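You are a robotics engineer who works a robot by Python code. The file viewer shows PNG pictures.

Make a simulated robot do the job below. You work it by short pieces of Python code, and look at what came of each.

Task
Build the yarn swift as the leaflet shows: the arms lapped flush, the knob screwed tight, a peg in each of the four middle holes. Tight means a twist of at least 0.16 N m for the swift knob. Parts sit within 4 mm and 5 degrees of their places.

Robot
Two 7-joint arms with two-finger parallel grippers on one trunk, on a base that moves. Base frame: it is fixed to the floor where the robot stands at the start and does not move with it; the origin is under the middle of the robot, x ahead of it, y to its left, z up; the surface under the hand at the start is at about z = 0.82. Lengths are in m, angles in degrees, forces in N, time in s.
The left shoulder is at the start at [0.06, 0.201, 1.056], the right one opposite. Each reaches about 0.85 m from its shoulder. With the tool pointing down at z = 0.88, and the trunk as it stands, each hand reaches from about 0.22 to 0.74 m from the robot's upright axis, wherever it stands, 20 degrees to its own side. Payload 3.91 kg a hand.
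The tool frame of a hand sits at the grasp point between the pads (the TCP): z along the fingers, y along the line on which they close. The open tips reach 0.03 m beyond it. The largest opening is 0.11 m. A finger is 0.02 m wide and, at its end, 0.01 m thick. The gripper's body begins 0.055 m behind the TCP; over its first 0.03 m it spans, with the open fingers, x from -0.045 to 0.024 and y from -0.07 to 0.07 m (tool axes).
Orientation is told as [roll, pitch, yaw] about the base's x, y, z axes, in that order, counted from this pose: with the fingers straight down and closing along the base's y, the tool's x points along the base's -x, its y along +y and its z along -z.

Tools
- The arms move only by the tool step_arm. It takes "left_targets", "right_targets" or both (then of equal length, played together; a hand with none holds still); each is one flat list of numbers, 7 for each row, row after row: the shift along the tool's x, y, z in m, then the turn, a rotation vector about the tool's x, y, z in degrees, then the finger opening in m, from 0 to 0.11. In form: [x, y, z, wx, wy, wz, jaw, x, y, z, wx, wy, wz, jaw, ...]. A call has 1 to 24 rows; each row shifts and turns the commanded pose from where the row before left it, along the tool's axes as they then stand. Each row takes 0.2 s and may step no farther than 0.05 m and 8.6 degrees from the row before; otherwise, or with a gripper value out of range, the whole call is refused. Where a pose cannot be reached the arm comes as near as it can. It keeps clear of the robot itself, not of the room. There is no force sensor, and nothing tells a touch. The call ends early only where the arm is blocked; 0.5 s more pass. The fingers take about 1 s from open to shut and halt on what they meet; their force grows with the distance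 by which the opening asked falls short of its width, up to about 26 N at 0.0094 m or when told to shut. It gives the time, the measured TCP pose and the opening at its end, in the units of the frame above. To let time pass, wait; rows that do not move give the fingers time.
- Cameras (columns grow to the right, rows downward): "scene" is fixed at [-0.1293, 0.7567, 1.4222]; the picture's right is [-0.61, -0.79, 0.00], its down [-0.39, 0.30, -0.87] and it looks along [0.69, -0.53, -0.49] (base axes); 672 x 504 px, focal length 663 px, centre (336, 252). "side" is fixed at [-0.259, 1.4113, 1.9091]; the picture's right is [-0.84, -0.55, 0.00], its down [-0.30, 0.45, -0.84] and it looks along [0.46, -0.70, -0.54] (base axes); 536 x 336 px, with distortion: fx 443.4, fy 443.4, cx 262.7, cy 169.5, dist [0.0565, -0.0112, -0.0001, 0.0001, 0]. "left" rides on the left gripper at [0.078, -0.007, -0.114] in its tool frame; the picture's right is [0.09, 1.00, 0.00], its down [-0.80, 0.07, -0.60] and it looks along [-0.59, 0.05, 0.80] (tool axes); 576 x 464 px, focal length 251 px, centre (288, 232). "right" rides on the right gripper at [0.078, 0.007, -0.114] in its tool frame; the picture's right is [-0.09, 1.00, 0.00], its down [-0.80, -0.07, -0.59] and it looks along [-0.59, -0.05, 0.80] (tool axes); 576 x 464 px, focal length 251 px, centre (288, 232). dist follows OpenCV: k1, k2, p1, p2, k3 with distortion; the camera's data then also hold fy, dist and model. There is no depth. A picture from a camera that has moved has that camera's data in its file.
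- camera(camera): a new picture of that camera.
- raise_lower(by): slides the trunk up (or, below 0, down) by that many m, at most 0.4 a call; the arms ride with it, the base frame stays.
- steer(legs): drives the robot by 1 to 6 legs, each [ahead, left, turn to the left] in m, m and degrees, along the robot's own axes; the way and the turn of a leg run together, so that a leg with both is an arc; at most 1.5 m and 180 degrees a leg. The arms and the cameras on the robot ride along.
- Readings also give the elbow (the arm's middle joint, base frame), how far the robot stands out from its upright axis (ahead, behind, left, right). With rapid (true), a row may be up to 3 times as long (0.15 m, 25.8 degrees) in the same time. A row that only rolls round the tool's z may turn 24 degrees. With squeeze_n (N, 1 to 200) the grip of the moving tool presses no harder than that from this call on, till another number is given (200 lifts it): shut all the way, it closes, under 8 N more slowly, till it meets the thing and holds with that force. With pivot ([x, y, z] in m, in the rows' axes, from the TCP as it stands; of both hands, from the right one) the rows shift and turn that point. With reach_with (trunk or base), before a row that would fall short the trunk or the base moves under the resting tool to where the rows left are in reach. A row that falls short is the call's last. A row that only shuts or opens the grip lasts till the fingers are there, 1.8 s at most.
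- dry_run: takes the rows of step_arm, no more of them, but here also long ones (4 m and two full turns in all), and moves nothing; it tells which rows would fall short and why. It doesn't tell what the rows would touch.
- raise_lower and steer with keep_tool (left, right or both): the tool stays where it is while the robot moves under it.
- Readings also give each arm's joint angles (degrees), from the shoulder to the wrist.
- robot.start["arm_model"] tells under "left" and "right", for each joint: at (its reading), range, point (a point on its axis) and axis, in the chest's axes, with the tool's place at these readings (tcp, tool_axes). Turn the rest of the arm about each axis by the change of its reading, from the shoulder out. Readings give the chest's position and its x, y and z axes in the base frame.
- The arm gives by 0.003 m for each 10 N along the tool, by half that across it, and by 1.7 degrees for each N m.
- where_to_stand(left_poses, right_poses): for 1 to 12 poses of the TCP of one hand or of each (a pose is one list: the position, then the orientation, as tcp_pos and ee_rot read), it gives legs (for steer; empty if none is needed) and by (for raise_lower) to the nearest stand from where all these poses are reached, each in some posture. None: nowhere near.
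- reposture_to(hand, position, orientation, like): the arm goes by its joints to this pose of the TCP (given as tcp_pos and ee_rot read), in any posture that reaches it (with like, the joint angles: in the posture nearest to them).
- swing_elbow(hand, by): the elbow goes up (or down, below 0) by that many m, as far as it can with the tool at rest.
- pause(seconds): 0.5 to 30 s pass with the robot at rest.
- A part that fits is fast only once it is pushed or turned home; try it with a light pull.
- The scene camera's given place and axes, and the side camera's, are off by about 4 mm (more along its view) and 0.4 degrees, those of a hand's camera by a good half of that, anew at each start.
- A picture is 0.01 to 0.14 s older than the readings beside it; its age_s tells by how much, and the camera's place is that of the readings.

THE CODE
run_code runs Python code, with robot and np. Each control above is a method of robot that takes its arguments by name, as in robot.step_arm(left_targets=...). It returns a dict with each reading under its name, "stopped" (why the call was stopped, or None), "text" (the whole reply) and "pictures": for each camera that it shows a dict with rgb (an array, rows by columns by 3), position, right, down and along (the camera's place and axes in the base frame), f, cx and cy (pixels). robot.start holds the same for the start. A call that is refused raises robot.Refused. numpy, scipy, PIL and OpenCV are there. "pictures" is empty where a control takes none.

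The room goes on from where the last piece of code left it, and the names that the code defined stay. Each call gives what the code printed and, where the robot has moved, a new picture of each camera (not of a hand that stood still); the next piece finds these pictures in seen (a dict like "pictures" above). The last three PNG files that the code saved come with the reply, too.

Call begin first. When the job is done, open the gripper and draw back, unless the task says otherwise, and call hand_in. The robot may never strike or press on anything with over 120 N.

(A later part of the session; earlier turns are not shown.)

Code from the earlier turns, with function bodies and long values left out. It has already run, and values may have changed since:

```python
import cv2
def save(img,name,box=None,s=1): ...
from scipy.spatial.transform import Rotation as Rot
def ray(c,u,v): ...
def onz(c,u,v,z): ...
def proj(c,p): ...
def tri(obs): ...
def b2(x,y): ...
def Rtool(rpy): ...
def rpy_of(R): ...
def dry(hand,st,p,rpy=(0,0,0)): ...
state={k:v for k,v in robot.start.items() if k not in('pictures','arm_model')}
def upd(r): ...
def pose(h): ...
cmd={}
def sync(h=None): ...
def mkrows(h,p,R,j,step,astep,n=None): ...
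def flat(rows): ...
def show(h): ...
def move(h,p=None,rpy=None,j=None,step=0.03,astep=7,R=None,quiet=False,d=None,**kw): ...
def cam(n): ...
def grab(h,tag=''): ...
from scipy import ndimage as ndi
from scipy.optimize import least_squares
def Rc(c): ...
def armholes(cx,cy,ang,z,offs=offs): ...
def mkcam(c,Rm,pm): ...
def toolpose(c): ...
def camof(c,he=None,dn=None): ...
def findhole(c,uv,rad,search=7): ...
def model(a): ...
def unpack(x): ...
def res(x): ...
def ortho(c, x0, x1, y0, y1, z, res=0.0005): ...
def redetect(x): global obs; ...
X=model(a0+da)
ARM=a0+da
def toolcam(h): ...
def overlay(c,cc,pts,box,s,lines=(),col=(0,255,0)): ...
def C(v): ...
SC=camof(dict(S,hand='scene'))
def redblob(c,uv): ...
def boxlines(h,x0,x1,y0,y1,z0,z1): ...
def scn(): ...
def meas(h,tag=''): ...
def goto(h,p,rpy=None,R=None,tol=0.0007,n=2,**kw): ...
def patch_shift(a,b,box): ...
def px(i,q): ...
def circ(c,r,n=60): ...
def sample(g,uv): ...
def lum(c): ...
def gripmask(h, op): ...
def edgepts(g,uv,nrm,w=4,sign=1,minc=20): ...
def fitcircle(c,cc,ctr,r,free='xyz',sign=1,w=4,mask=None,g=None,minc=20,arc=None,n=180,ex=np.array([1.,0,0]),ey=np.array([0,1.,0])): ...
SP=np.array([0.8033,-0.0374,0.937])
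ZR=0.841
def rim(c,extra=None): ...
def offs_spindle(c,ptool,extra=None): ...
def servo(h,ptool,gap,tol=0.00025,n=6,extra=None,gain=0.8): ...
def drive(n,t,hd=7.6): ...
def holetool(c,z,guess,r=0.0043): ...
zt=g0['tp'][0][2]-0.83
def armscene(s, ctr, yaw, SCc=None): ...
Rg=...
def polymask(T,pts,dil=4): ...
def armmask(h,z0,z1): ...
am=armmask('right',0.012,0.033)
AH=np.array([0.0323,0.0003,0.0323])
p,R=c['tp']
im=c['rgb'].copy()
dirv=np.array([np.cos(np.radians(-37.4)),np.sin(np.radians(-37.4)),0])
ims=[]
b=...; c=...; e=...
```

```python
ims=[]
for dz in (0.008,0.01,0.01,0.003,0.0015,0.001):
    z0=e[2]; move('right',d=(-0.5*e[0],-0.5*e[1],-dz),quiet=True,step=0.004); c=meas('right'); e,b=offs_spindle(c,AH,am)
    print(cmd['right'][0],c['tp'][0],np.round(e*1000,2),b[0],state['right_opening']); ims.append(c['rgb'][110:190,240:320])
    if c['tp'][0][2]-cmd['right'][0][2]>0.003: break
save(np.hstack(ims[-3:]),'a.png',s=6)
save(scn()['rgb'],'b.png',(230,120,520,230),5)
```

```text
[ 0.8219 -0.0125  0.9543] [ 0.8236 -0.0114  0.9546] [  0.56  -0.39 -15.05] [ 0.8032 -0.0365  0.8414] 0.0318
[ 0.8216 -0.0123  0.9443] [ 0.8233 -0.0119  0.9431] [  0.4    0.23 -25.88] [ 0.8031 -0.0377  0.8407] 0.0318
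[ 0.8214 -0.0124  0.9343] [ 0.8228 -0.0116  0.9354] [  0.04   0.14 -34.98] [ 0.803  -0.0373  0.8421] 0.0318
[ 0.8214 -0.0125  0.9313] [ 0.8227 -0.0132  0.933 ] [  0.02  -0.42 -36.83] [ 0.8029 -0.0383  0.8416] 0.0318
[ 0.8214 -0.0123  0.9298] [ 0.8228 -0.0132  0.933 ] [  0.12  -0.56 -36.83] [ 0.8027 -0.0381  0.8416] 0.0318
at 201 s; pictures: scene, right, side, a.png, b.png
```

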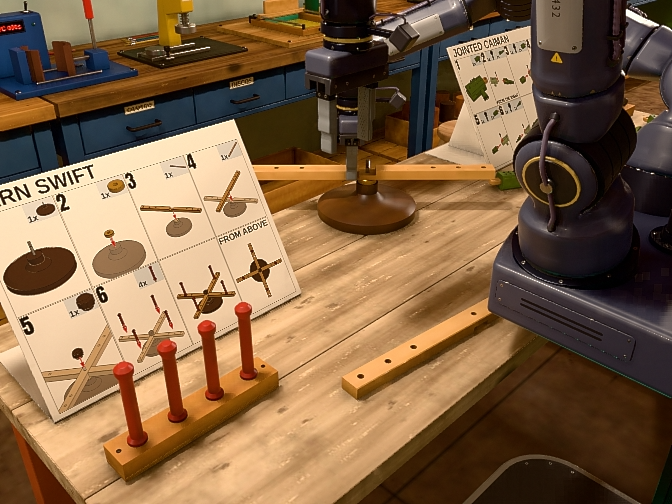

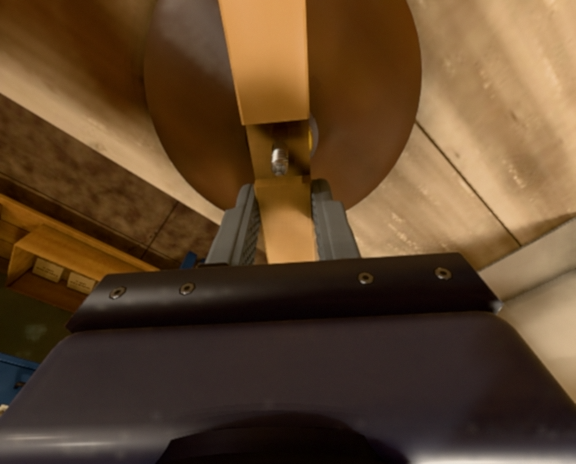

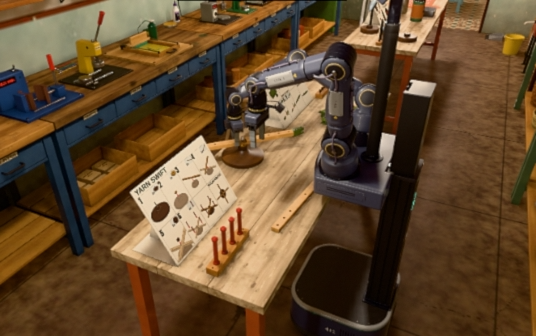

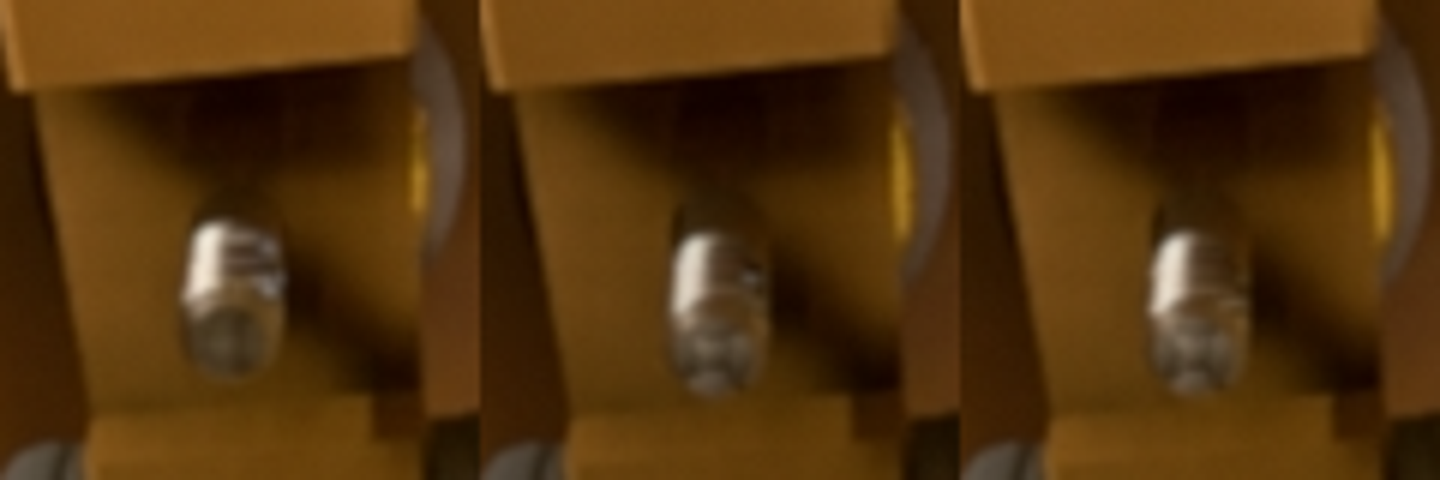

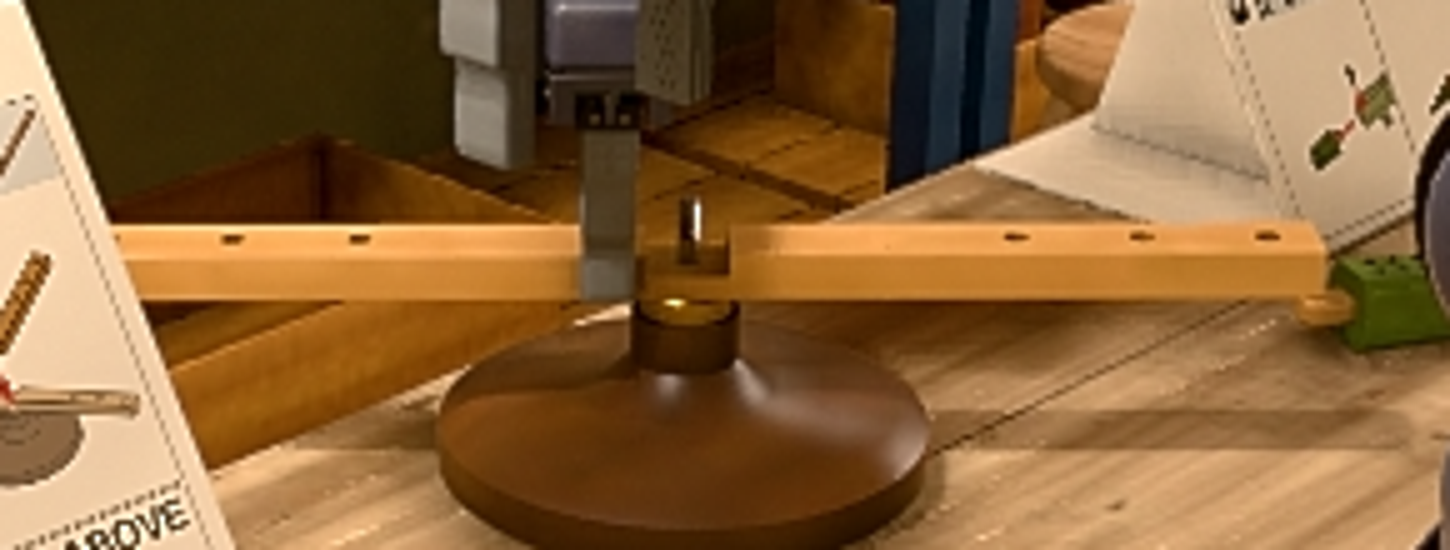

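```python
move('right',d=(0,0,0.0022)); move('right',j=0.06); move('right',d=(0,0,0.07),step=0.015); c=meas('right','lower')
print(rim(c,polymask(C(c),[SP*[1,1,0]+Rg@np.array([x,y,0])+[0,0,z] for x in(-.1,.1) for y in(-.018,.018) for z in(.9,.92)]))[:4])
move('right',(0.70,-0.26,1.04),(0,0,50))
move('left',(0.62,0.13,1.0),(0,-20,-37.4))
tg=SP-dirv*0.10; tg[2]=0.895
print(dry('left',state,tg,(0,-45,-37.4))['text'])
```

```text
right t=202.0 p=[ 0.8229 -0.0127  0.933 ] rpy=[-0.1, 0.1, 52.4] open=0.0318 err_mm=[ 1.5 -0.4  1. ] rerr=[-0.14 -0.02 -0.2 ] q=[-12.2, 73.1, 22.2, 56.6, -44.2, 67.5, -1.1]
right t=202.8 p=[ 0.8219 -0.0112  0.9313] rpy=[-0.1, -0.4, 52.4] open=0.0594 err_mm=[ 0.5  1.1 -0.7] rerr=[ 0.26 -0.32 -0.2 ] q=[-12.1, 72.8, 22.2, 57.4, -44.4, 66.6, -0.8]
right t=204.2 p=[ 0.8226 -0.0122  1.0007] rpy=[-0.1, -0.3, 52.5] open=0.0594 err_mm=[ 1.2  0.1 -1.3] rerr=[ 0.18 -0.26 -0.1 ] q=[-14.1, 66.9, 23.4, 55.9, -41.6, 73.7, -2.3]
(array([ 0.8026, -0.0371,  0.8406]), 0.1, 86, 0.07331402817406905)
right t=206.6 p=[ 0.6989 -0.2615  1.04  ] rpy=[-0.4, -0.2, 49.6] open=0.0594 err_mm=[-1.1 -1.5  0. ] rerr=[-0.11 -0.43 -0.4 ] q=[15.2, 26.7, 26.1, 108.3, -38.4, 57.0, -9.2]
left t=209.3 p=[0.6199 0.1278 0.9993] rpy=[0.2, -20.2, -37.5] open=0.0598 err_mm=[-0.1 -2.2 -0.7] rerr=[ 0.03 -0.27 -0.03] q=[10.5, 20.0, 6.8, 125.3, -18.8, 20.9, -35.2]
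every row is in reach
at 209 s; pictures: scene, right, left, side
```

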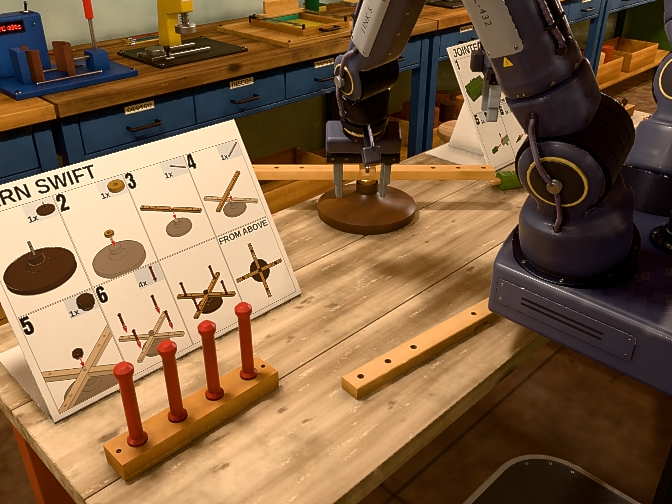

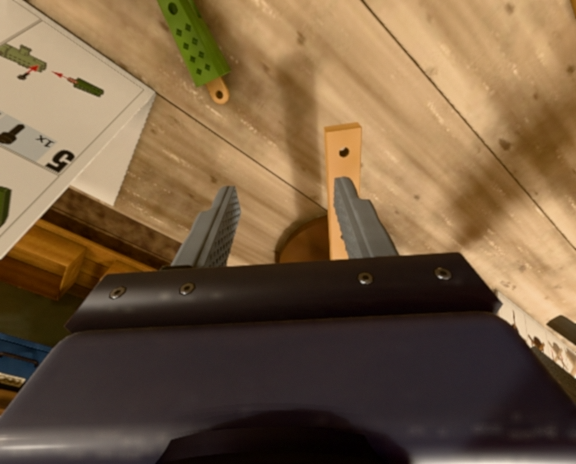

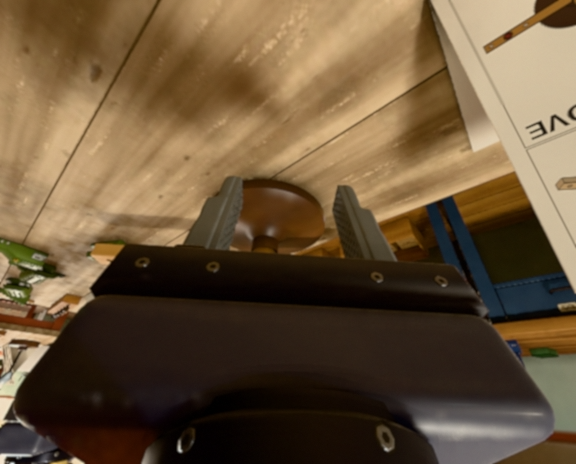

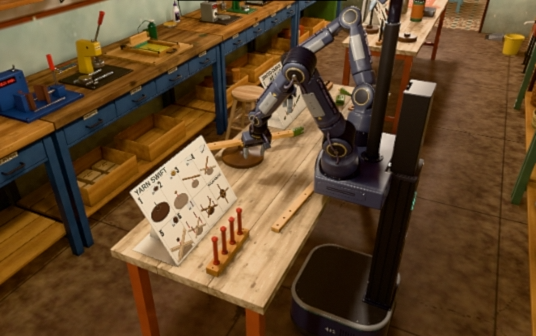

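```python
tg=SP-dirv*0.095; tg[2]=0.95
move('left',tg,(0,-45,-37.4),j=0.09); tg[2]=0.897; move('left',tg,step=0.015); upd(robot.pause(seconds=0.5))
c=meas('left','side'); cc=C(c); print(cc['position'])
ls=[circ([SP[0],SP[1],z],r) for z,r in((0.890,0.022),(0.937,0.004))]
im=overlay(c,cc,[],(220,170,360,260),10,ls)
save(im[::-1,::-1],'a.png')
```

```text
left t=211.1 p=[0.7288 0.0205 0.949 ] rpy=[0.1, -45.0, -37.5] open=0.0898 err_mm=[ 1.   0.2 -1. ] rerr=[ 0.06 -0.04 -0.03] q=[11.2, 45.5, 15.3, 117.6, -17.8, -12.8, -35.5]
left t=212.3 p=[0.729  0.0186 0.896 ] rpy=[0.0, -45.0, -37.4] open=0.0898 err_mm=[ 1.2 -1.7 -1. ] rerr=[0. 0. 0.] q=[12.5, 54.4, 12.9, 115.3, -20.1, -19.0, -37.5]
[0.6128 0.097  0.9246]
at 213 s; pictures: scene, left, side, a.png
```

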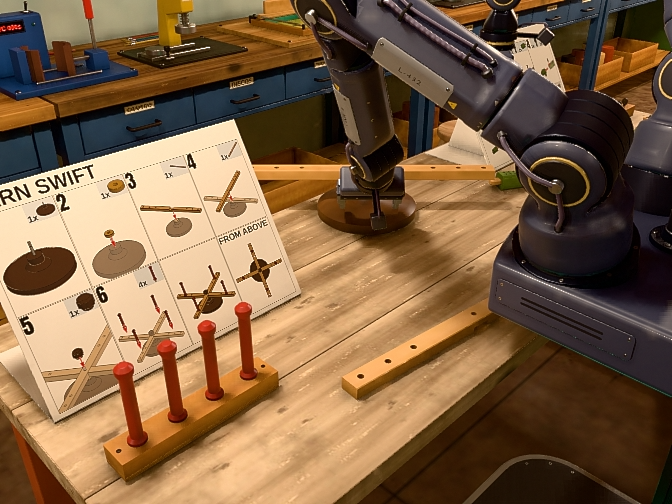

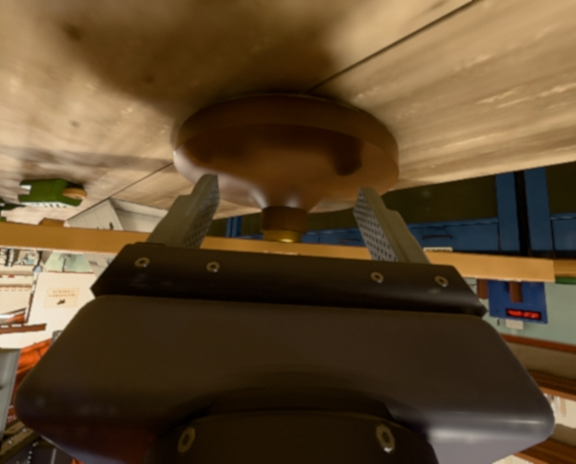

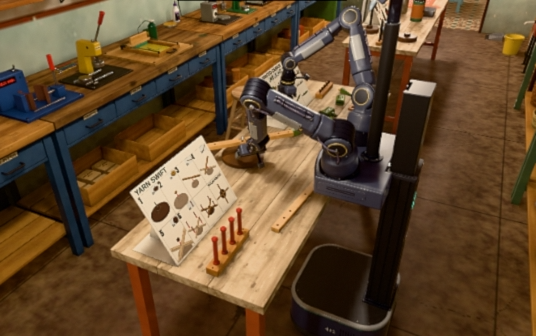

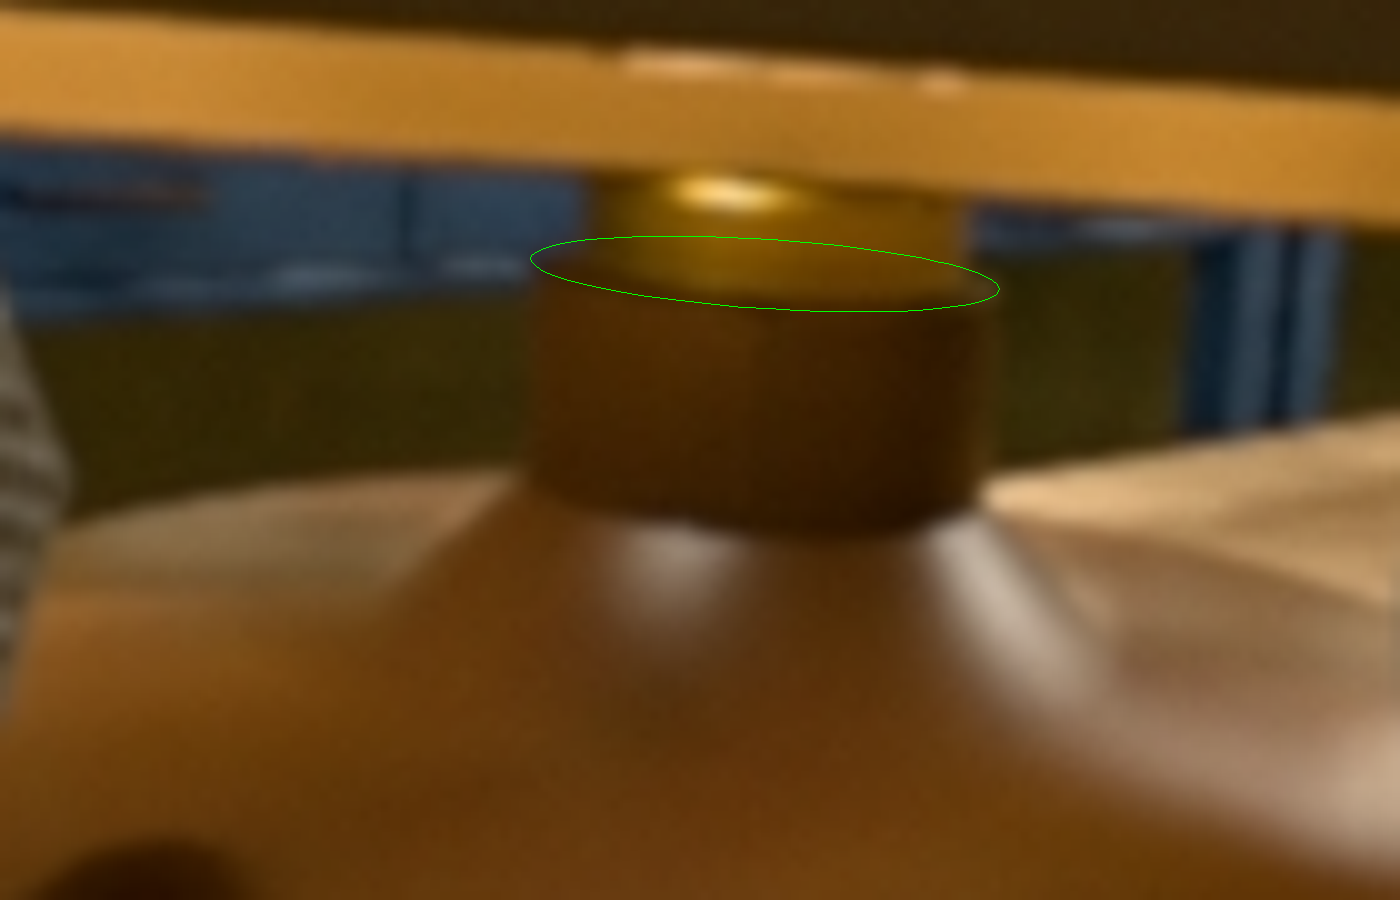

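```python
tg[2]=0.96; move('left',tg,step=0.02)
move('left',(0.66,0.08,1.02),(0,0,-50),j=0.06)
drive(0.04,-0.12)
def goto(h,p,rpy=None,R=None,tol=0.0008,n=2,**kw):
    p=np.array(p,float)
    if R is None: R=Rtool(rpy) if rpy is not None else cmd[h][1]
    if move(h,p,R=R,quiet=True,**kw) is None: return None
    kw.pop('j',None)
    for i in range(n+1):
        upd(robot.pause(seconds=0.5)); c=meas(h); pm,Rm=c['tp']; e=pm-p; re=Rot.from_matrix(Rm@R.T).as_rotvec(degrees=True)
        if (np.abs(e).max()<tol and np.abs(re).max()<0.25) or i==n: break
        cmd[h]=(p+0.8*e,Rot.from_rotvec(0.8*re,degrees=True).as_matrix()@R)
        if move(h,p,R=R,quiet=True,**kw) is None: return None
    print(h,'at',pm,'err mm',np.round(e*1000,1),'rot',np.round(re,2),'tries',i,'open',state[h+'_opening'],'q',state[h+'_joint angles'])
    return c
yawU=np.degrees(ARM[2])-180; cU=np.array([ARM[0],ARM[1],0]); xt=Rtool((0,0,yawU))[:,0]
G=cU-0.033*xt; print(yawU,G)
move('left',(G[0],G[1],0.97),(0,0,yawU))
c=goto('left',(G[0],G[1],0.89),(0,0,yawU))
save(overlay(c,C(c),X[:7],(150,0,430,260),4),'a.png')
```

```text
left t=214.1 p=[0.7276 0.0194 0.9588] rpy=[0.1, -45.0, -37.4] open=0.0898 err_mm=[-0.2 -0.9 -1.2] rerr=[ 0.06 -0.04  0.07] q=[10.9, 43.7, 15.7, 118.0, -17.9, -11.3, -34.5]
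left t=216.6 p=[0.66   0.078  1.0188] rpy=[0.0, -0.3, -49.9] open=0.0604 err_mm=[ 0.  -2.  -1.2] rerr=[-0.23 -0.19  0.1 ] q=[-16.2, 31.3, -4.3, 106.9, -23.2, 48.4, -28.6]
drive None n,t 0.039 -0.124 [0.0555, -0.1173, 7.7] [-0.587, 0.003] 0.0604 0.0594
-87.80564034330834 [0.4054 0.0473 0.    ]
left t=219.9 p=[0.4028 0.0451 0.971 ] rpy=[0.1, -0.1, -87.7] open=0.0604 err_mm=[-2.6 -2.2  1. ] rerr=[-0.1  -0.1   0.11] q=[-15.7, 33.4, 1.6, 121.1, -34.9, 36.7, -48.0]
left at [0.4065 0.048  0.891 ] err mm [1.  0.7 1. ] rot [-0.1  -0.13  0.01] tries 2 open 0.0604 q [-16.8, 47.2, -5.8, 120.2, -42.8, 22.8, -41.6]
at 224 s; pictures: scene, right, left, side, a.png
```

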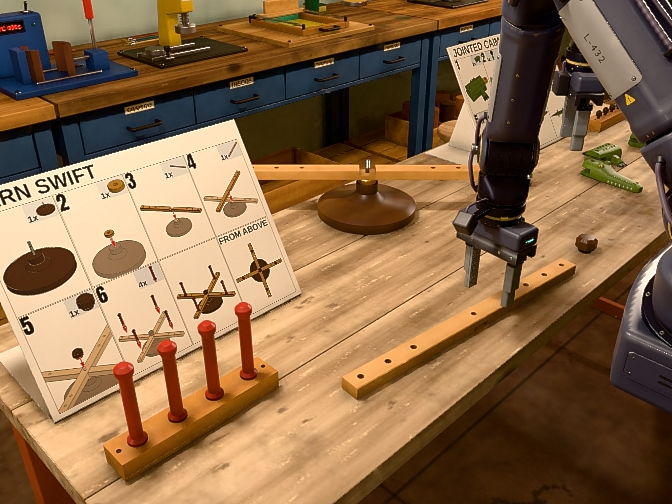

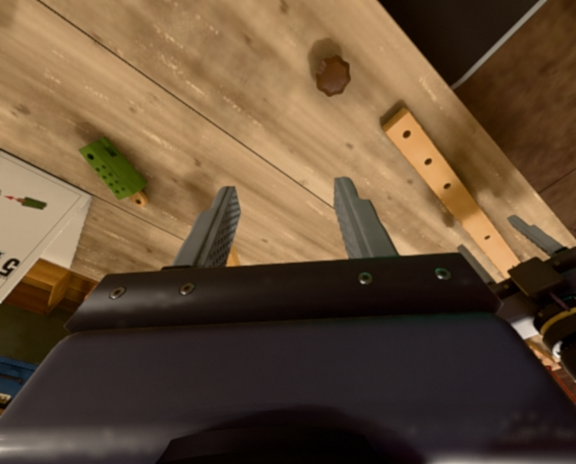

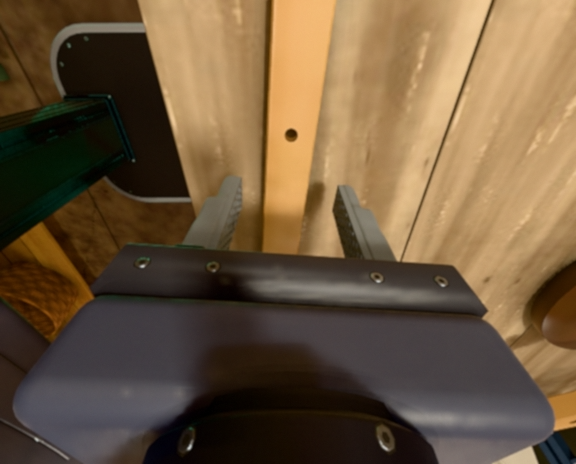

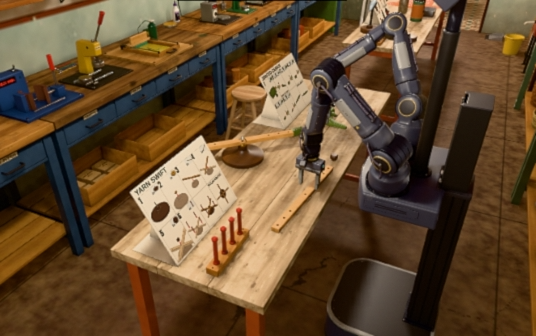

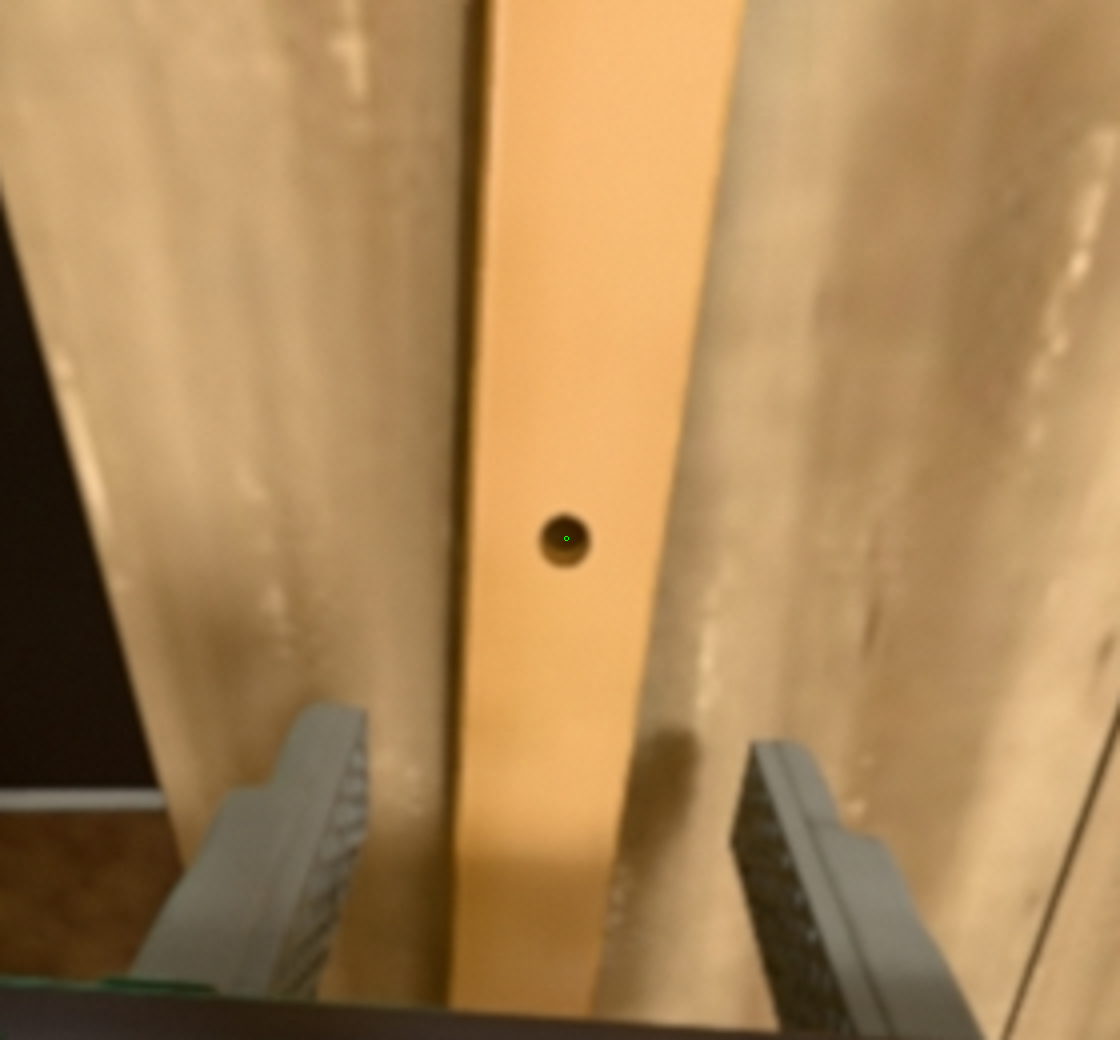

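```python
move('left',d=(-0.0005,-0.0005,0.8525-c['tp'][0][2]),step=0.012); upd(robot.pause(seconds=0.5))
move('left',j=0.0,squeeze_n=200); g0=meas('left'); print(g0['tp'][0])
move('left',d=(0,0,0.008),step=0.003); upd(robot.pause(seconds=1)); c=meas('left')
zu=g0['tp'][0][2]-0.84
print(holetool(g0,zu,(0.033,0)),holetool(c,zu,(0.033,0)))
p,R=c['tp']; ctr=p+R@np.array([0.033,0,zu]); print(ctr); print(armscene(scn(),ctr,yawU))
def edgeline(c,cc,p0,p1,side,w=4,n=50,g=None,sign=0):
    # edge points along a 3D segment, put back on the plane z=const (in cc's frame)
    g=c['rgb'].astype(float)[...,0] if g is None else g
    Pp=np.linspace(p0,p1,n); uv=proj(cc,Pp); nr=proj(cc,Pp+np.array(side)*1e-4)-uv; d=uv[-1]-uv[0]; d/=np.linalg.norm(d); nr-=np.outer(nr@d,d); nr/=np.linalg.norm(nr,axis=1)[:,None]
    e,ok=edgepts(g,uv,nr,w,sign,12); ok&=(uv[:,1]>4)&(uv[:,0]>4)&(uv[:,0]<571)
    return np.array([onz(cc,*q,p0[2]) for q in e[ok]])
def heldyaw(c,z):
    T=toolcam(c['hand']); out=[]
    for s in(-1,1):
        e=edgeline(c,T,np.array([0.02,s*0.016,z]),np.array([0.088,s*0.016,z]),(0,s,0),w=4,g=c['rgb'][...,0].astype(float)-c['rgb'][...,2],sign=-1)
        k=np.polyfit(e[:,0],e[:,1],1); out.append((round(np.degrees(k[0]),2),round(np.polyval(k,0.033)*1000,2),len(e)))
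    return out
print(heldyaw(g0,zu),heldyaw(c,zu))
```

```text
left t=225.1 p=[0.4062 0.048  0.8522] rpy=[0.1, -0.1, -87.7] open=0.0604 err_mm=[1.3 1.2 0.7] rerr=[-0.1  -0.1   0.11] q=[-18.1, 54.3, -9.9, 118.6, -45.5, 16.2, -38.6]
left t=226.6 p=[0.4057 0.048  0.8526] rpy=[0.0, 0.0, -87.7] open=0.0313 err_mm=[0.8 1.2 1.1] rerr=[0.   0.   0.11] q=[-18.1, 54.3, -9.8, 118.7, -45.4, 16.4, -38.6]
[0.4059 0.0481 0.8523]
left t=227.7 p=[0.4061 0.0479 0.8604] rpy=[-0.1, -0.1, -87.7] open=0.0313 err_mm=[1.2 1.1 0.9] rerr=[-0.1   0.1   0.11] q=[-17.6, 52.8, -8.9, 119.0, -45.0, 17.6, -39.3]
(array([ 0.0318, -0.0002,  0.0123]), np.float64(0.004150746734383109), 60, 0.04317282558694674) (array([ 0.0318, -0.0002,  0.0123]), np.float64(0.004129488681344727), 60, 0.044200890016180314)
[0.4048 0.0814 0.8477]
[[-0.23   -0.2285  0.8457]
 [-0.18   -0.1785  0.846 ]
 [-0.13   -0.1287  0.8463]
 [ 0.13    0.1306  0.8474]
 [ 0.18    0.1804  0.8476]
 [ 0.23    0.2306  0.8476]]
[(np.float64(-0.15), np.float64(-16.19), 50), (np.float64(-0.06), np.float64(15.67), 50)] [(np.float64(-0.08), np.float64(-16.22), 50), (np.float64(-0.06), np.float64(15.66), 50)]
at 229 s; pictures: scene, left, side
```

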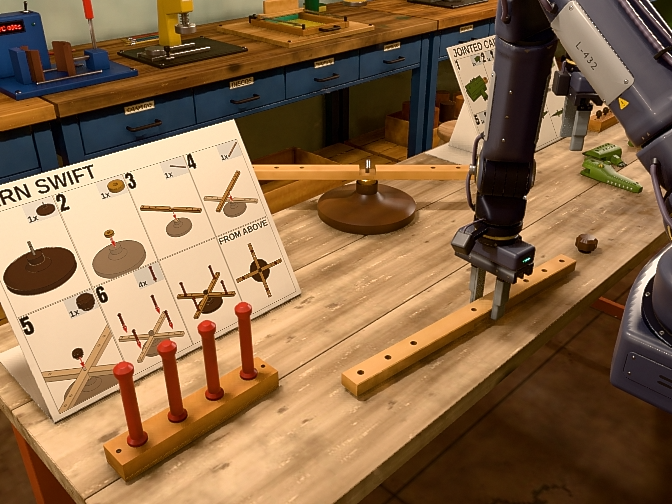

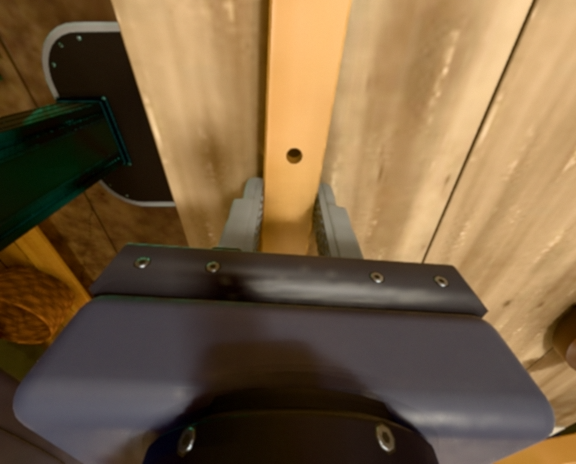

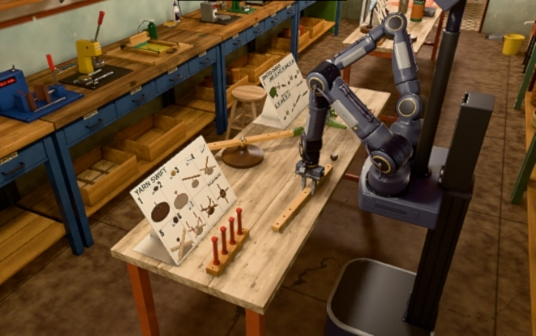

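```python
UH=np.array([0.0318,-0.0002,0.0223])
move('right',(0.44,-0.37,1.15),(0,0,20))
move('left',d=(0,0,0.03),step=0.008); move('left',d=(0,0,0.115),step=0.012)
if state['left_opening']>0.03:
    move('left',(0.56,-0.04,1.005),(0,0,-37.4),step=0.012,astep=3)
    c=meas('left'); print(holetool(c,zu,(0.032,0)),heldyaw(c,zu))
    drive(0.227,-0.15)
    Ru=Rtool((0,0,-37.4)); tgt=SP+[0,0,0.04]-Ru@UH
    c=goto('left',tgt,R=Ru,step=0.012,n=1)
    print(holetool(c,zu,(0.032,0)),heldyaw(c,zu))
```

```text
right t=230.4 p=[ 0.4377 -0.3689  1.152 ] rpy=[0.0, -0.2, 20.0] open=0.0594 err_mm=[-2.3  1.1  2. ] rerr=[ 0.07 -0.19  0.  ] q=[25.9, -1.4, 21.0, 110.3, -20.6, 70.2, -10.4]
left t=231.7 p=[0.4057 0.0478 0.8904] rpy=[0.0, 0.1, -87.9] open=0.0313 err_mm=[0.8 1.  0.9] rerr=[ 0.1   0.   -0.09] q=[-17.1, 47.3, -5.9, 120.1, -43.0, 22.8, -41.2]
left t=234.2 p=[0.406  0.048  1.0044] rpy=[0.1, 0.1, -87.8] open=0.0313 err_mm=[ 1.1  1.2 -0.1] rerr=[ 0.1  -0.1   0.01] q=[-15.0, 28.3, 4.6, 119.4, -31.7, 43.5, -50.8]
left t=238.1 p=[ 0.5609 -0.0406  1.0046] rpy=[0.0, -0.1, -37.5] open=0.0313 err_mm=[ 0.9 -0.6 -0.4] rerr=[-0.06 -0.08 -0.1 ] q=[-26.6, 51.9, -3.5, 80.8, -18.5, 57.0, -9.5]
(array([ 0.0321, -0.0002,  0.0123]), np.float64(0.004237342118715006), 60, 0.07041321262507588) [(np.float64(-0.41), np.float64(-15.77), 50), (np.float64(0.07), np.float64(15.65), 50)]
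drive None n,t 0.225 -0.146 [0.2423, -0.1154, 7.6] [-0.587, 0.003] 0.0313 0.0594
left at [ 0.8295 -0.056   0.9988] err mm [ 0.9  0.5 -0.5] rot [-0.11  0.04  0.38] tries 1 open 0.0313 q [-24.3, 65.3, -2.6, 55.2, -17.3, 68.3, -14.0]
(array([ 0.0319, -0.0002,  0.0123]), np.float64(0.004135823634793996), 60, 0.05376579832621646) [(np.float64(-0.22), np.float64(-16.21), 50), (np.float64(0.04), np.float64(15.7), 34)]
at 244 s; pictures: scene, right, left, side
```

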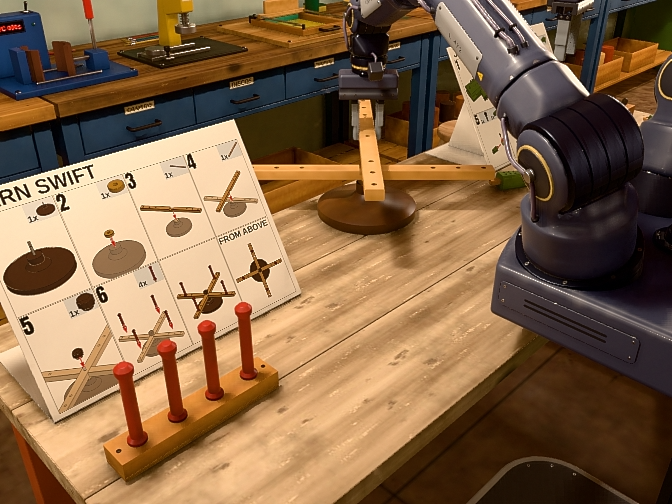

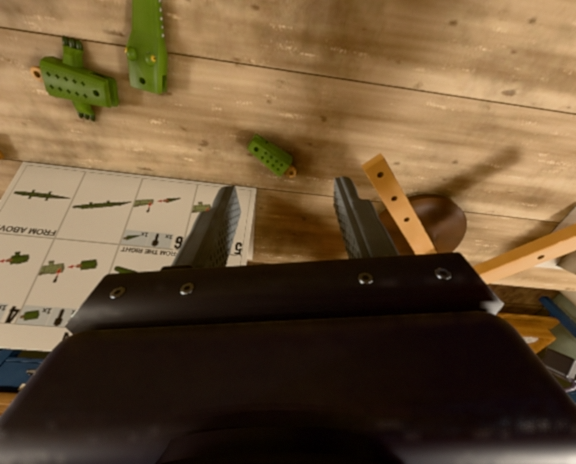

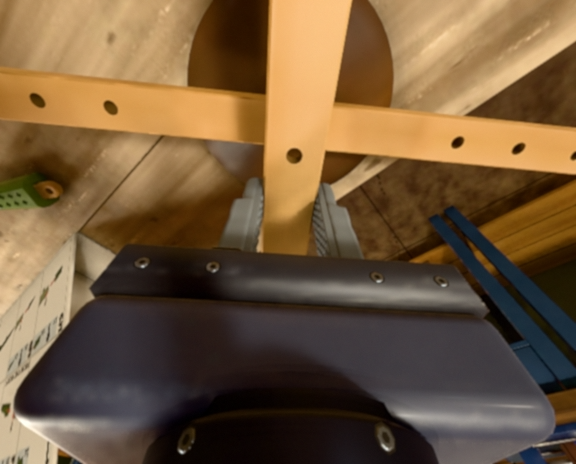

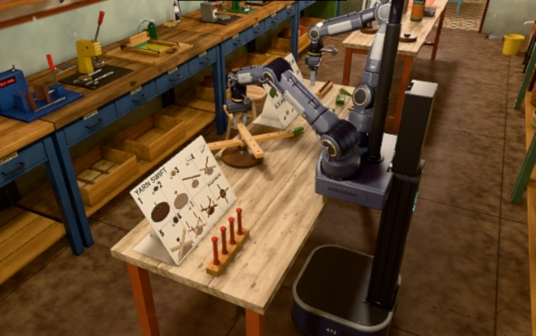

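```python
def dirv_(a): return np.array([np.cos(np.radians(a)),np.sin(np.radians(a)),0])
def holeuv(c,cc,p,r=0.0046,w=4):
    uv=proj(cc,p)
    if not(10<uv[0]<c['rgb'].shape[1]-10 and 10<uv[1]<c['rgb'].shape[0]-10) or (p-cc['position'])@cc['along']<0.05: return None
    if c['hand']!='scene' and gripmask(c['hand'],c['open'])[int(uv[1]),int(uv[0])]: return None
    z=(p-cc['position'])@cc['along']; f=findhole(c,uv,r*cc['f']/z,search=6)
    p0=p if f is None else onz(cc,*f[0],p[2])
    try: q=fitcircle(c,cc,p0,r,'xyr',g=c['rgb'][...,0].astype(float),w=2.5,minc=15,n=48)
    except Exception: return None
    if q[2]<30 or q[3]>0.3 or abs(q[1]-r)>0.0012: return None
    return proj(cc,q[0]),q[1]
def fitarm(c,ctr,yaw,free='xyza',ks=(-.23,-.18,-.13,.13,.18,.23),verbose=False):
    cc=C(c) if c['hand']!='scene' else SC; ob=[]
    for k in ks:
        h=holeuv(c,cc,np.array(ctr)+k*dirv_(yaw))
        if h is not None: ob.append((k,h[0],h[1]))
    if len(ob)<2: return None
    K=np.array([o[0] for o in ob]); U=np.array([o[1] for o in ob])
    def f(q):
        d=dict(zip(free,q)); D=dirv_(yaw+d.get('a',0)*1000)+[0,0,d.get('p',0)]
        return (proj(cc,np.array(ctr)+[d.get('x',0),d.get('y',0),d.get('z',0)]+np.outer(K,D))-U).ravel()
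    s=least_squares(f,np.zeros(len(free))); d=dict(zip(free,s.x))
    if verbose: print(K,[round(o[2]*2000,1) for o in ob],np.round(s.fun,2),d)
    return np.array(ctr)+[d.get('x',0),d.get('y',0),d.get('z',0)],yaw+d.get('a',0)*1000,K
lo=fitarm(c,[SP[0],SP[1],0.92],52.5,verbose=True); print(lo)
def worldarmmask(c,yaw,z0=0.9,z1=0.92,l=0.13): 
    d=dirv_(yaw); n_=dirv_(yaw+90); return polymask(C(c),[SP*[1,1,0]+x*d+y*n_+[0,0,z] for x in(-l,l) for y in(-.017,.017) for z in(z0,z1)])
um=armmask('left',0.012,0.033)
print(rim(c,um|worldarmmask(c,52.5))[:4]); print(rpy_of(c['tp'][1]))
```

```text
[-0.18 -0.13  0.13  0.18] [np.float64(9.2), np.float64(9.2), np.float64(8.8), np.float64(8.8)] [ 0.   -0.02 -0.    0.02 -0.01  0.02  0.01 -0.02] {'x': np.float64(0.0006554816953748628), 'y': np.float64(-0.0010619052546167144), 'z': np.float64(3.2184409503591236e-05), 'a': np.float64(0.0002531878173771197)}
(array([ 0.804 , -0.0385,  0.92  ]), np.float64(52.75318781737712), array([-0.18, -0.13,  0.13,  0.18]))
(array([ 0.8034, -0.038 ,  0.8406]), 0.1, 54, 0.05385409965783783)
[ -0.1137  -0.0398 -37.0241]
at 244 s; pictures: none, as the robot has not moved
```

```python
def upstate(c):
    lo=fitarm(c,[SP[0],SP[1],0.92],52.6,ks=(-.18,-.13,.13,.18)); b=rim(c,um|worldarmmask(c,52.6))
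    p,R=c['tp']; h=p+R@UH; ya=rpy_of(R)[2]+0.08
    e1=h-(lo[0]+[0,0,0.017]); e2=h-(b[0]+[0,0,SP[2]-ZR]); dy=ya-(lo[1]-90)
    print('vs arm',np.round(e1*1000,2),'vs rim',np.round(e2*1000,2),b[2],'dyaw',round(dy,2),'lower',lo[0],round(lo[1],2),'rp',np.round(rpy_of(R)[:2],2))
    return np.array([*(0.5*(e1+e2))[:2],e1[2]]),dy
def upmove(d,dyaw=0,step=0.004):
    p,R=cmd['left']; h=p+R@UH+np.array(d); R2=Rot.from_euler('z',dyaw,degrees=True).as_matrix()@R
    move('left',h-R2@UH,R=R2,step=step,quiet=True); upd(robot.pause(seconds=0.5)); c=meas('left'); return (c,*upstate(c))
e,dy=upstate(c)
c,e,dy=upmove(-(e-[0,0,0.012]),-dy,step=0.008)
for i in range(7):
    if np.abs(e[:2]).max()<0.0003 and abs(e[2]-0.003)<0.001 and abs(dy)<0.2: break
    c,e,dy=upmove(-0.7*(e-[0,0,0.003]),-0.7*dy)
save(c['rgb'],'a.png',(230,90,360,220),8)
```

```text
vs arm [ 0.06  1.36 39.42] vs rim [ 0.6   0.91 39.82] 55 dyaw 0.3 lower [ 0.804  -0.0385  0.92  ] 52.75 rp [-0.11 -0.04]
vs arm [-0.47  0.48 12.31] vs rim [-0.04  0.16 12.48] 53 dyaw -0.17 lower [ 0.8037 -0.0381  0.9195] 52.67 rp [ 0.   -0.11]
vs arm [-0.23  0.66  6.05] vs rim [0.23 0.31 6.15] 54 dyaw -0.18 lower [ 0.8042 -0.0386  0.9208] 52.7 rp [-0.01 -0.08]
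vs arm [-0.93 -0.15  3.39] vs rim [-0.43 -0.53  3.48] 51 dyaw 0.33 lower [ 0.803  -0.0385  0.9191] 52.61 rp [ 0.02 -0.07]
vs arm [-0.48 -0.26  2.86] vs rim [ 0.04 -0.62  2.89] 52 dyaw 0.34 lower [ 0.8033 -0.0386  0.9192] 52.6 rp [ 0.02 -0.07]
vs arm [-0.29  0.38  3.31] vs rim [0.03 0.15 3.39] 52 dyaw -0.17 lower [ 0.8036 -0.0384  0.9207] 52.74 rp [-0.01 -0.23]
at 250 s; pictures: scene, left, side, a.png
```

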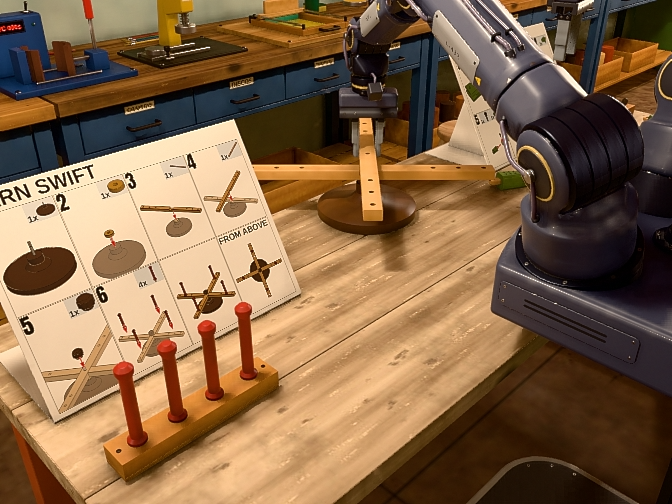

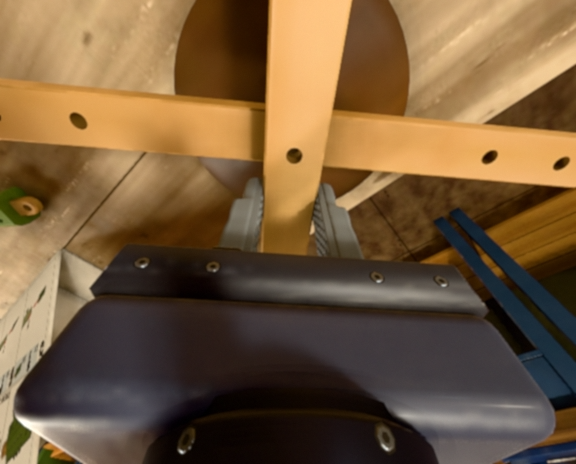

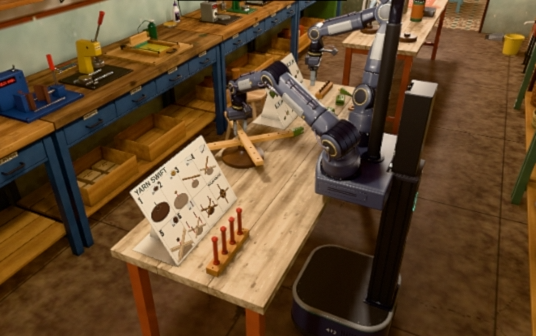

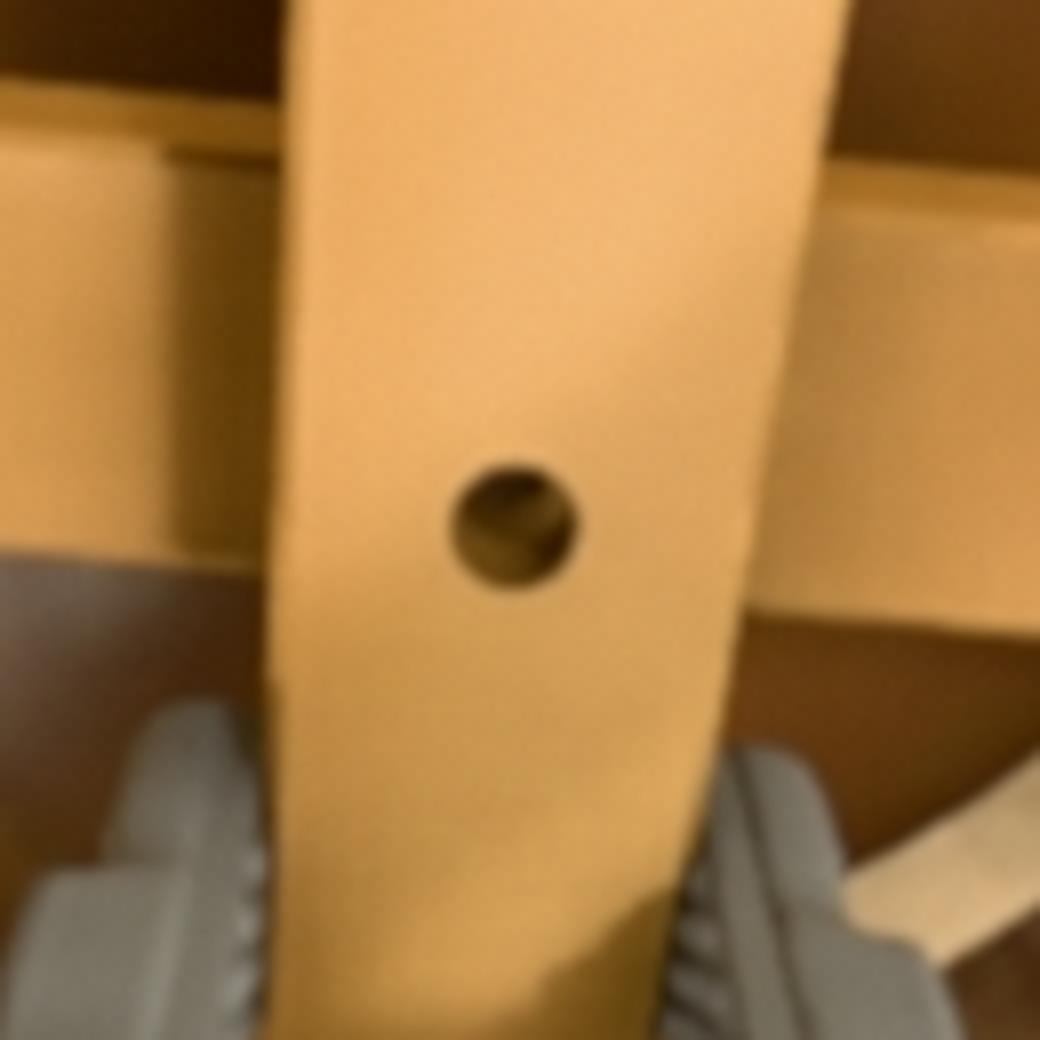

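```python
for dz in (0.005,0.003,0.003,0.003,0.005):
    z0=e[2]; c,e,dy=upmove((-0.4*e[0],-0.4*e[1],-dz),-0.4*dy,step=0.002)
    print('  ',cmd['left'][0],c['tp'][0],holetool(c,zu,(0.032,0))[0])
    if z0-e[2]<dz-0.0014: print('held up'); break
save(c['rgb'],'a.png',(230,90,360,220),8)
```

```text
vs arm [ 0.03  0.59 -2.29] vs rim [ 0.45  0.25 -2.25] 51 dyaw -0.15 lower [ 0.8036 -0.039   0.9195] 52.69 rp [ 0.01 -0.17]
   [ 0.8291 -0.058   0.958 ] [ 0.8289 -0.0576  0.9566] [ 0.0319 -0.0003  0.0123]
vs arm [-0.3   0.13 -4.75] vs rim [ 0.12 -0.18 -4.83] 51 dyaw -0.16 lower [ 0.8041 -0.0385  0.9194] 52.71 rp [-0.01 -0.17]
   [ 0.829  -0.0582  0.955 ] [ 0.829  -0.0576  0.954 ] [ 0.032  -0.0002  0.0123]
vs arm [-0.12 -0.37 -7.65] vs rim [ 0.43 -0.77 -7.7 ] 48 dyaw -0.17 lower [ 0.8036 -0.0382  0.9192] 52.64 rp [-0.02 -0.1 ]
   [ 0.829  -0.0581  0.952 ] [ 0.8287 -0.0578  0.9509] [ 0.032  -0.0002  0.0123]
vs arm [ -0.23  -0.01 -11.06] vs rim [  0.26  -0.38 -11.11] 48 dyaw -0.14 lower [ 0.8038 -0.0377  0.9199] 52.64 rp [ 0.01 -0.13]
   [ 0.829  -0.0579  0.949 ] [ 0.8288 -0.0569  0.9482] [ 0.0319 -0.0002  0.0123]
vs arm [  0.17   0.66 -15.48] vs rim [  0.44   0.52 -15.5 ] 47 dyaw -0.55 lower [ 0.803  -0.0387  0.9206] 53.07 rp [-0.14 -0.08]
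   [ 0.829  -0.0578  0.944 ] [ 0.8285 -0.0572  0.9444] [ 0.0314 -0.0008  0.0123]
at 257 s; pictures: scene, left, side, a.png
```

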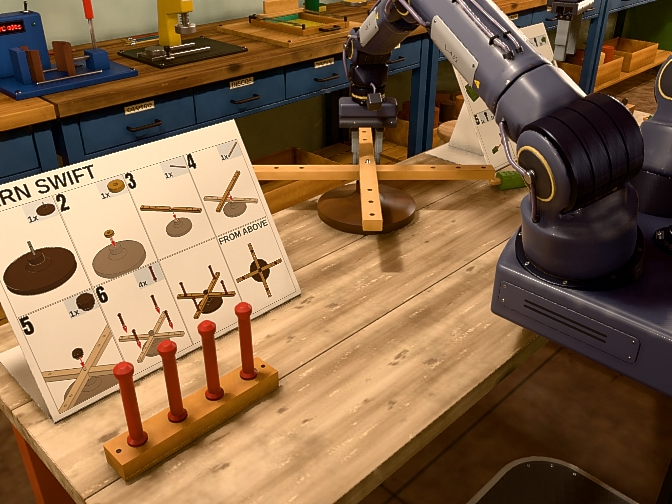

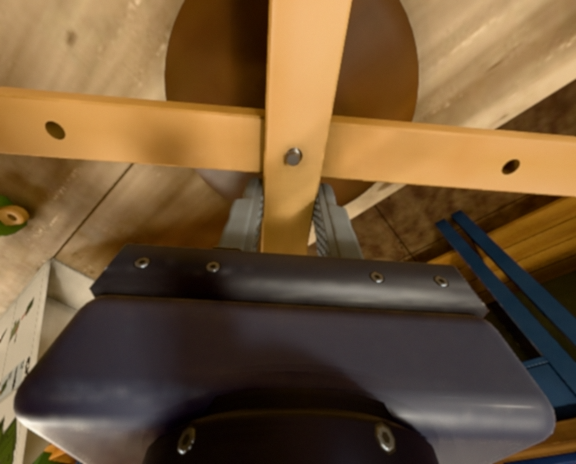

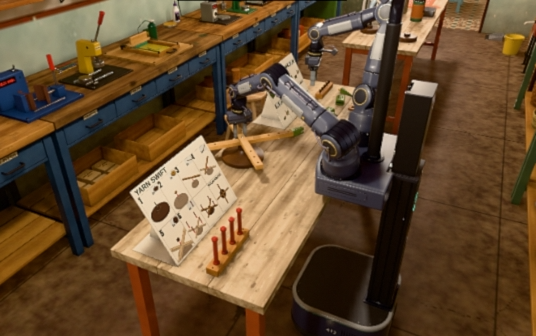

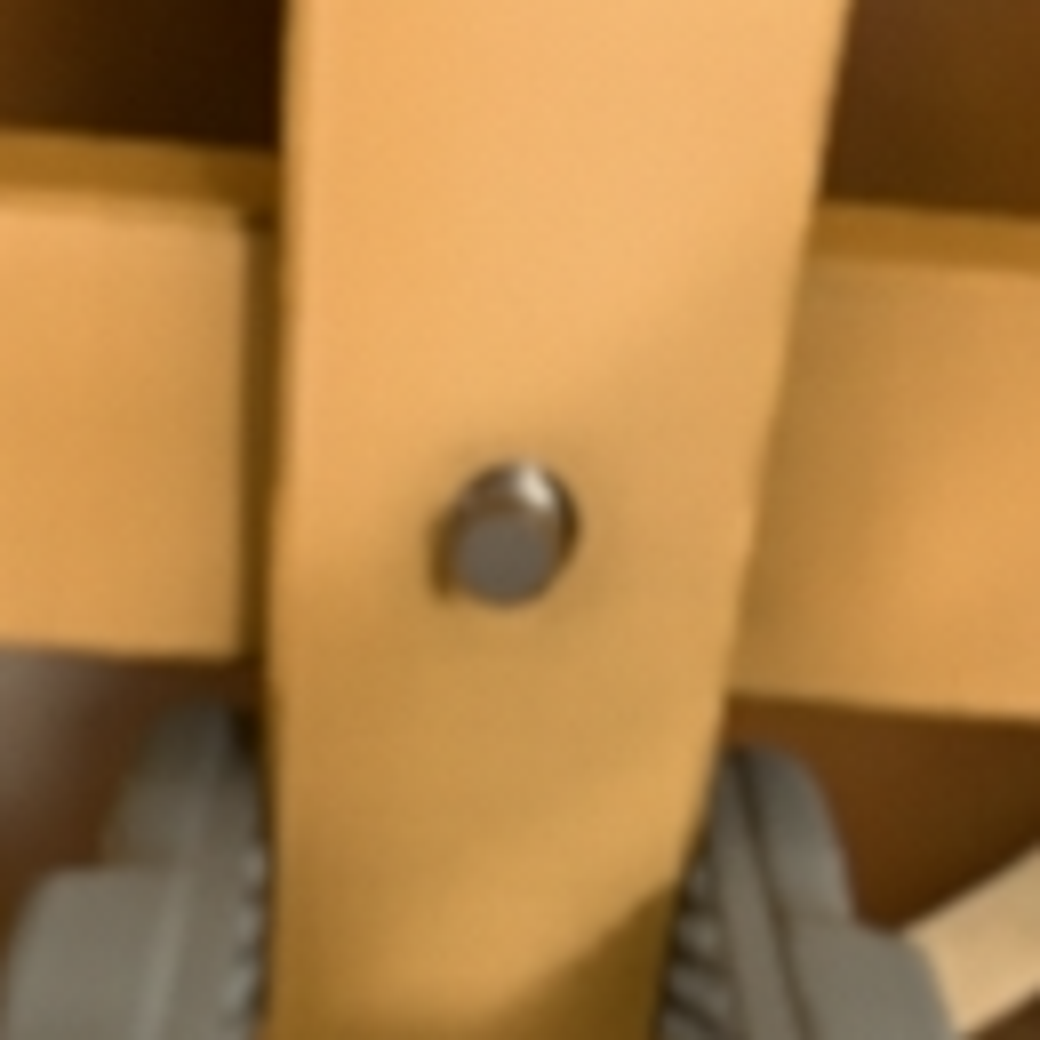

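```python
for dz in (0.005,0.004,0.003,0.0015,0.001):
    z0=e[2]; c,e,dy=upmove((-0.4*e[0],-0.4*e[1],-dz),0,step=0.002)
    print('  ',cmd['left'][0],c['tp'][0])
    if c['tp'][0][2]-cmd['left'][0][2]>0.0018: print('held up'); break
save(c['rgb'],'a.png',(230,90,360,220),8)
save(scn()['rgb'],'b.png',(230,120,520,250),5)
```

```text
vs arm [  0.34   0.49 -17.07] vs rim [  0.44   0.46 -17.13] 48 dyaw -0.65 lower [ 0.8039 -0.0385  0.9203] 53.18 rp [-0.11  0.2 ]
   [ 0.8289 -0.058   0.939 ] [ 0.8297 -0.0572  0.9424]
held up
at 258 s; pictures: scene, side, a.png, b.png
```

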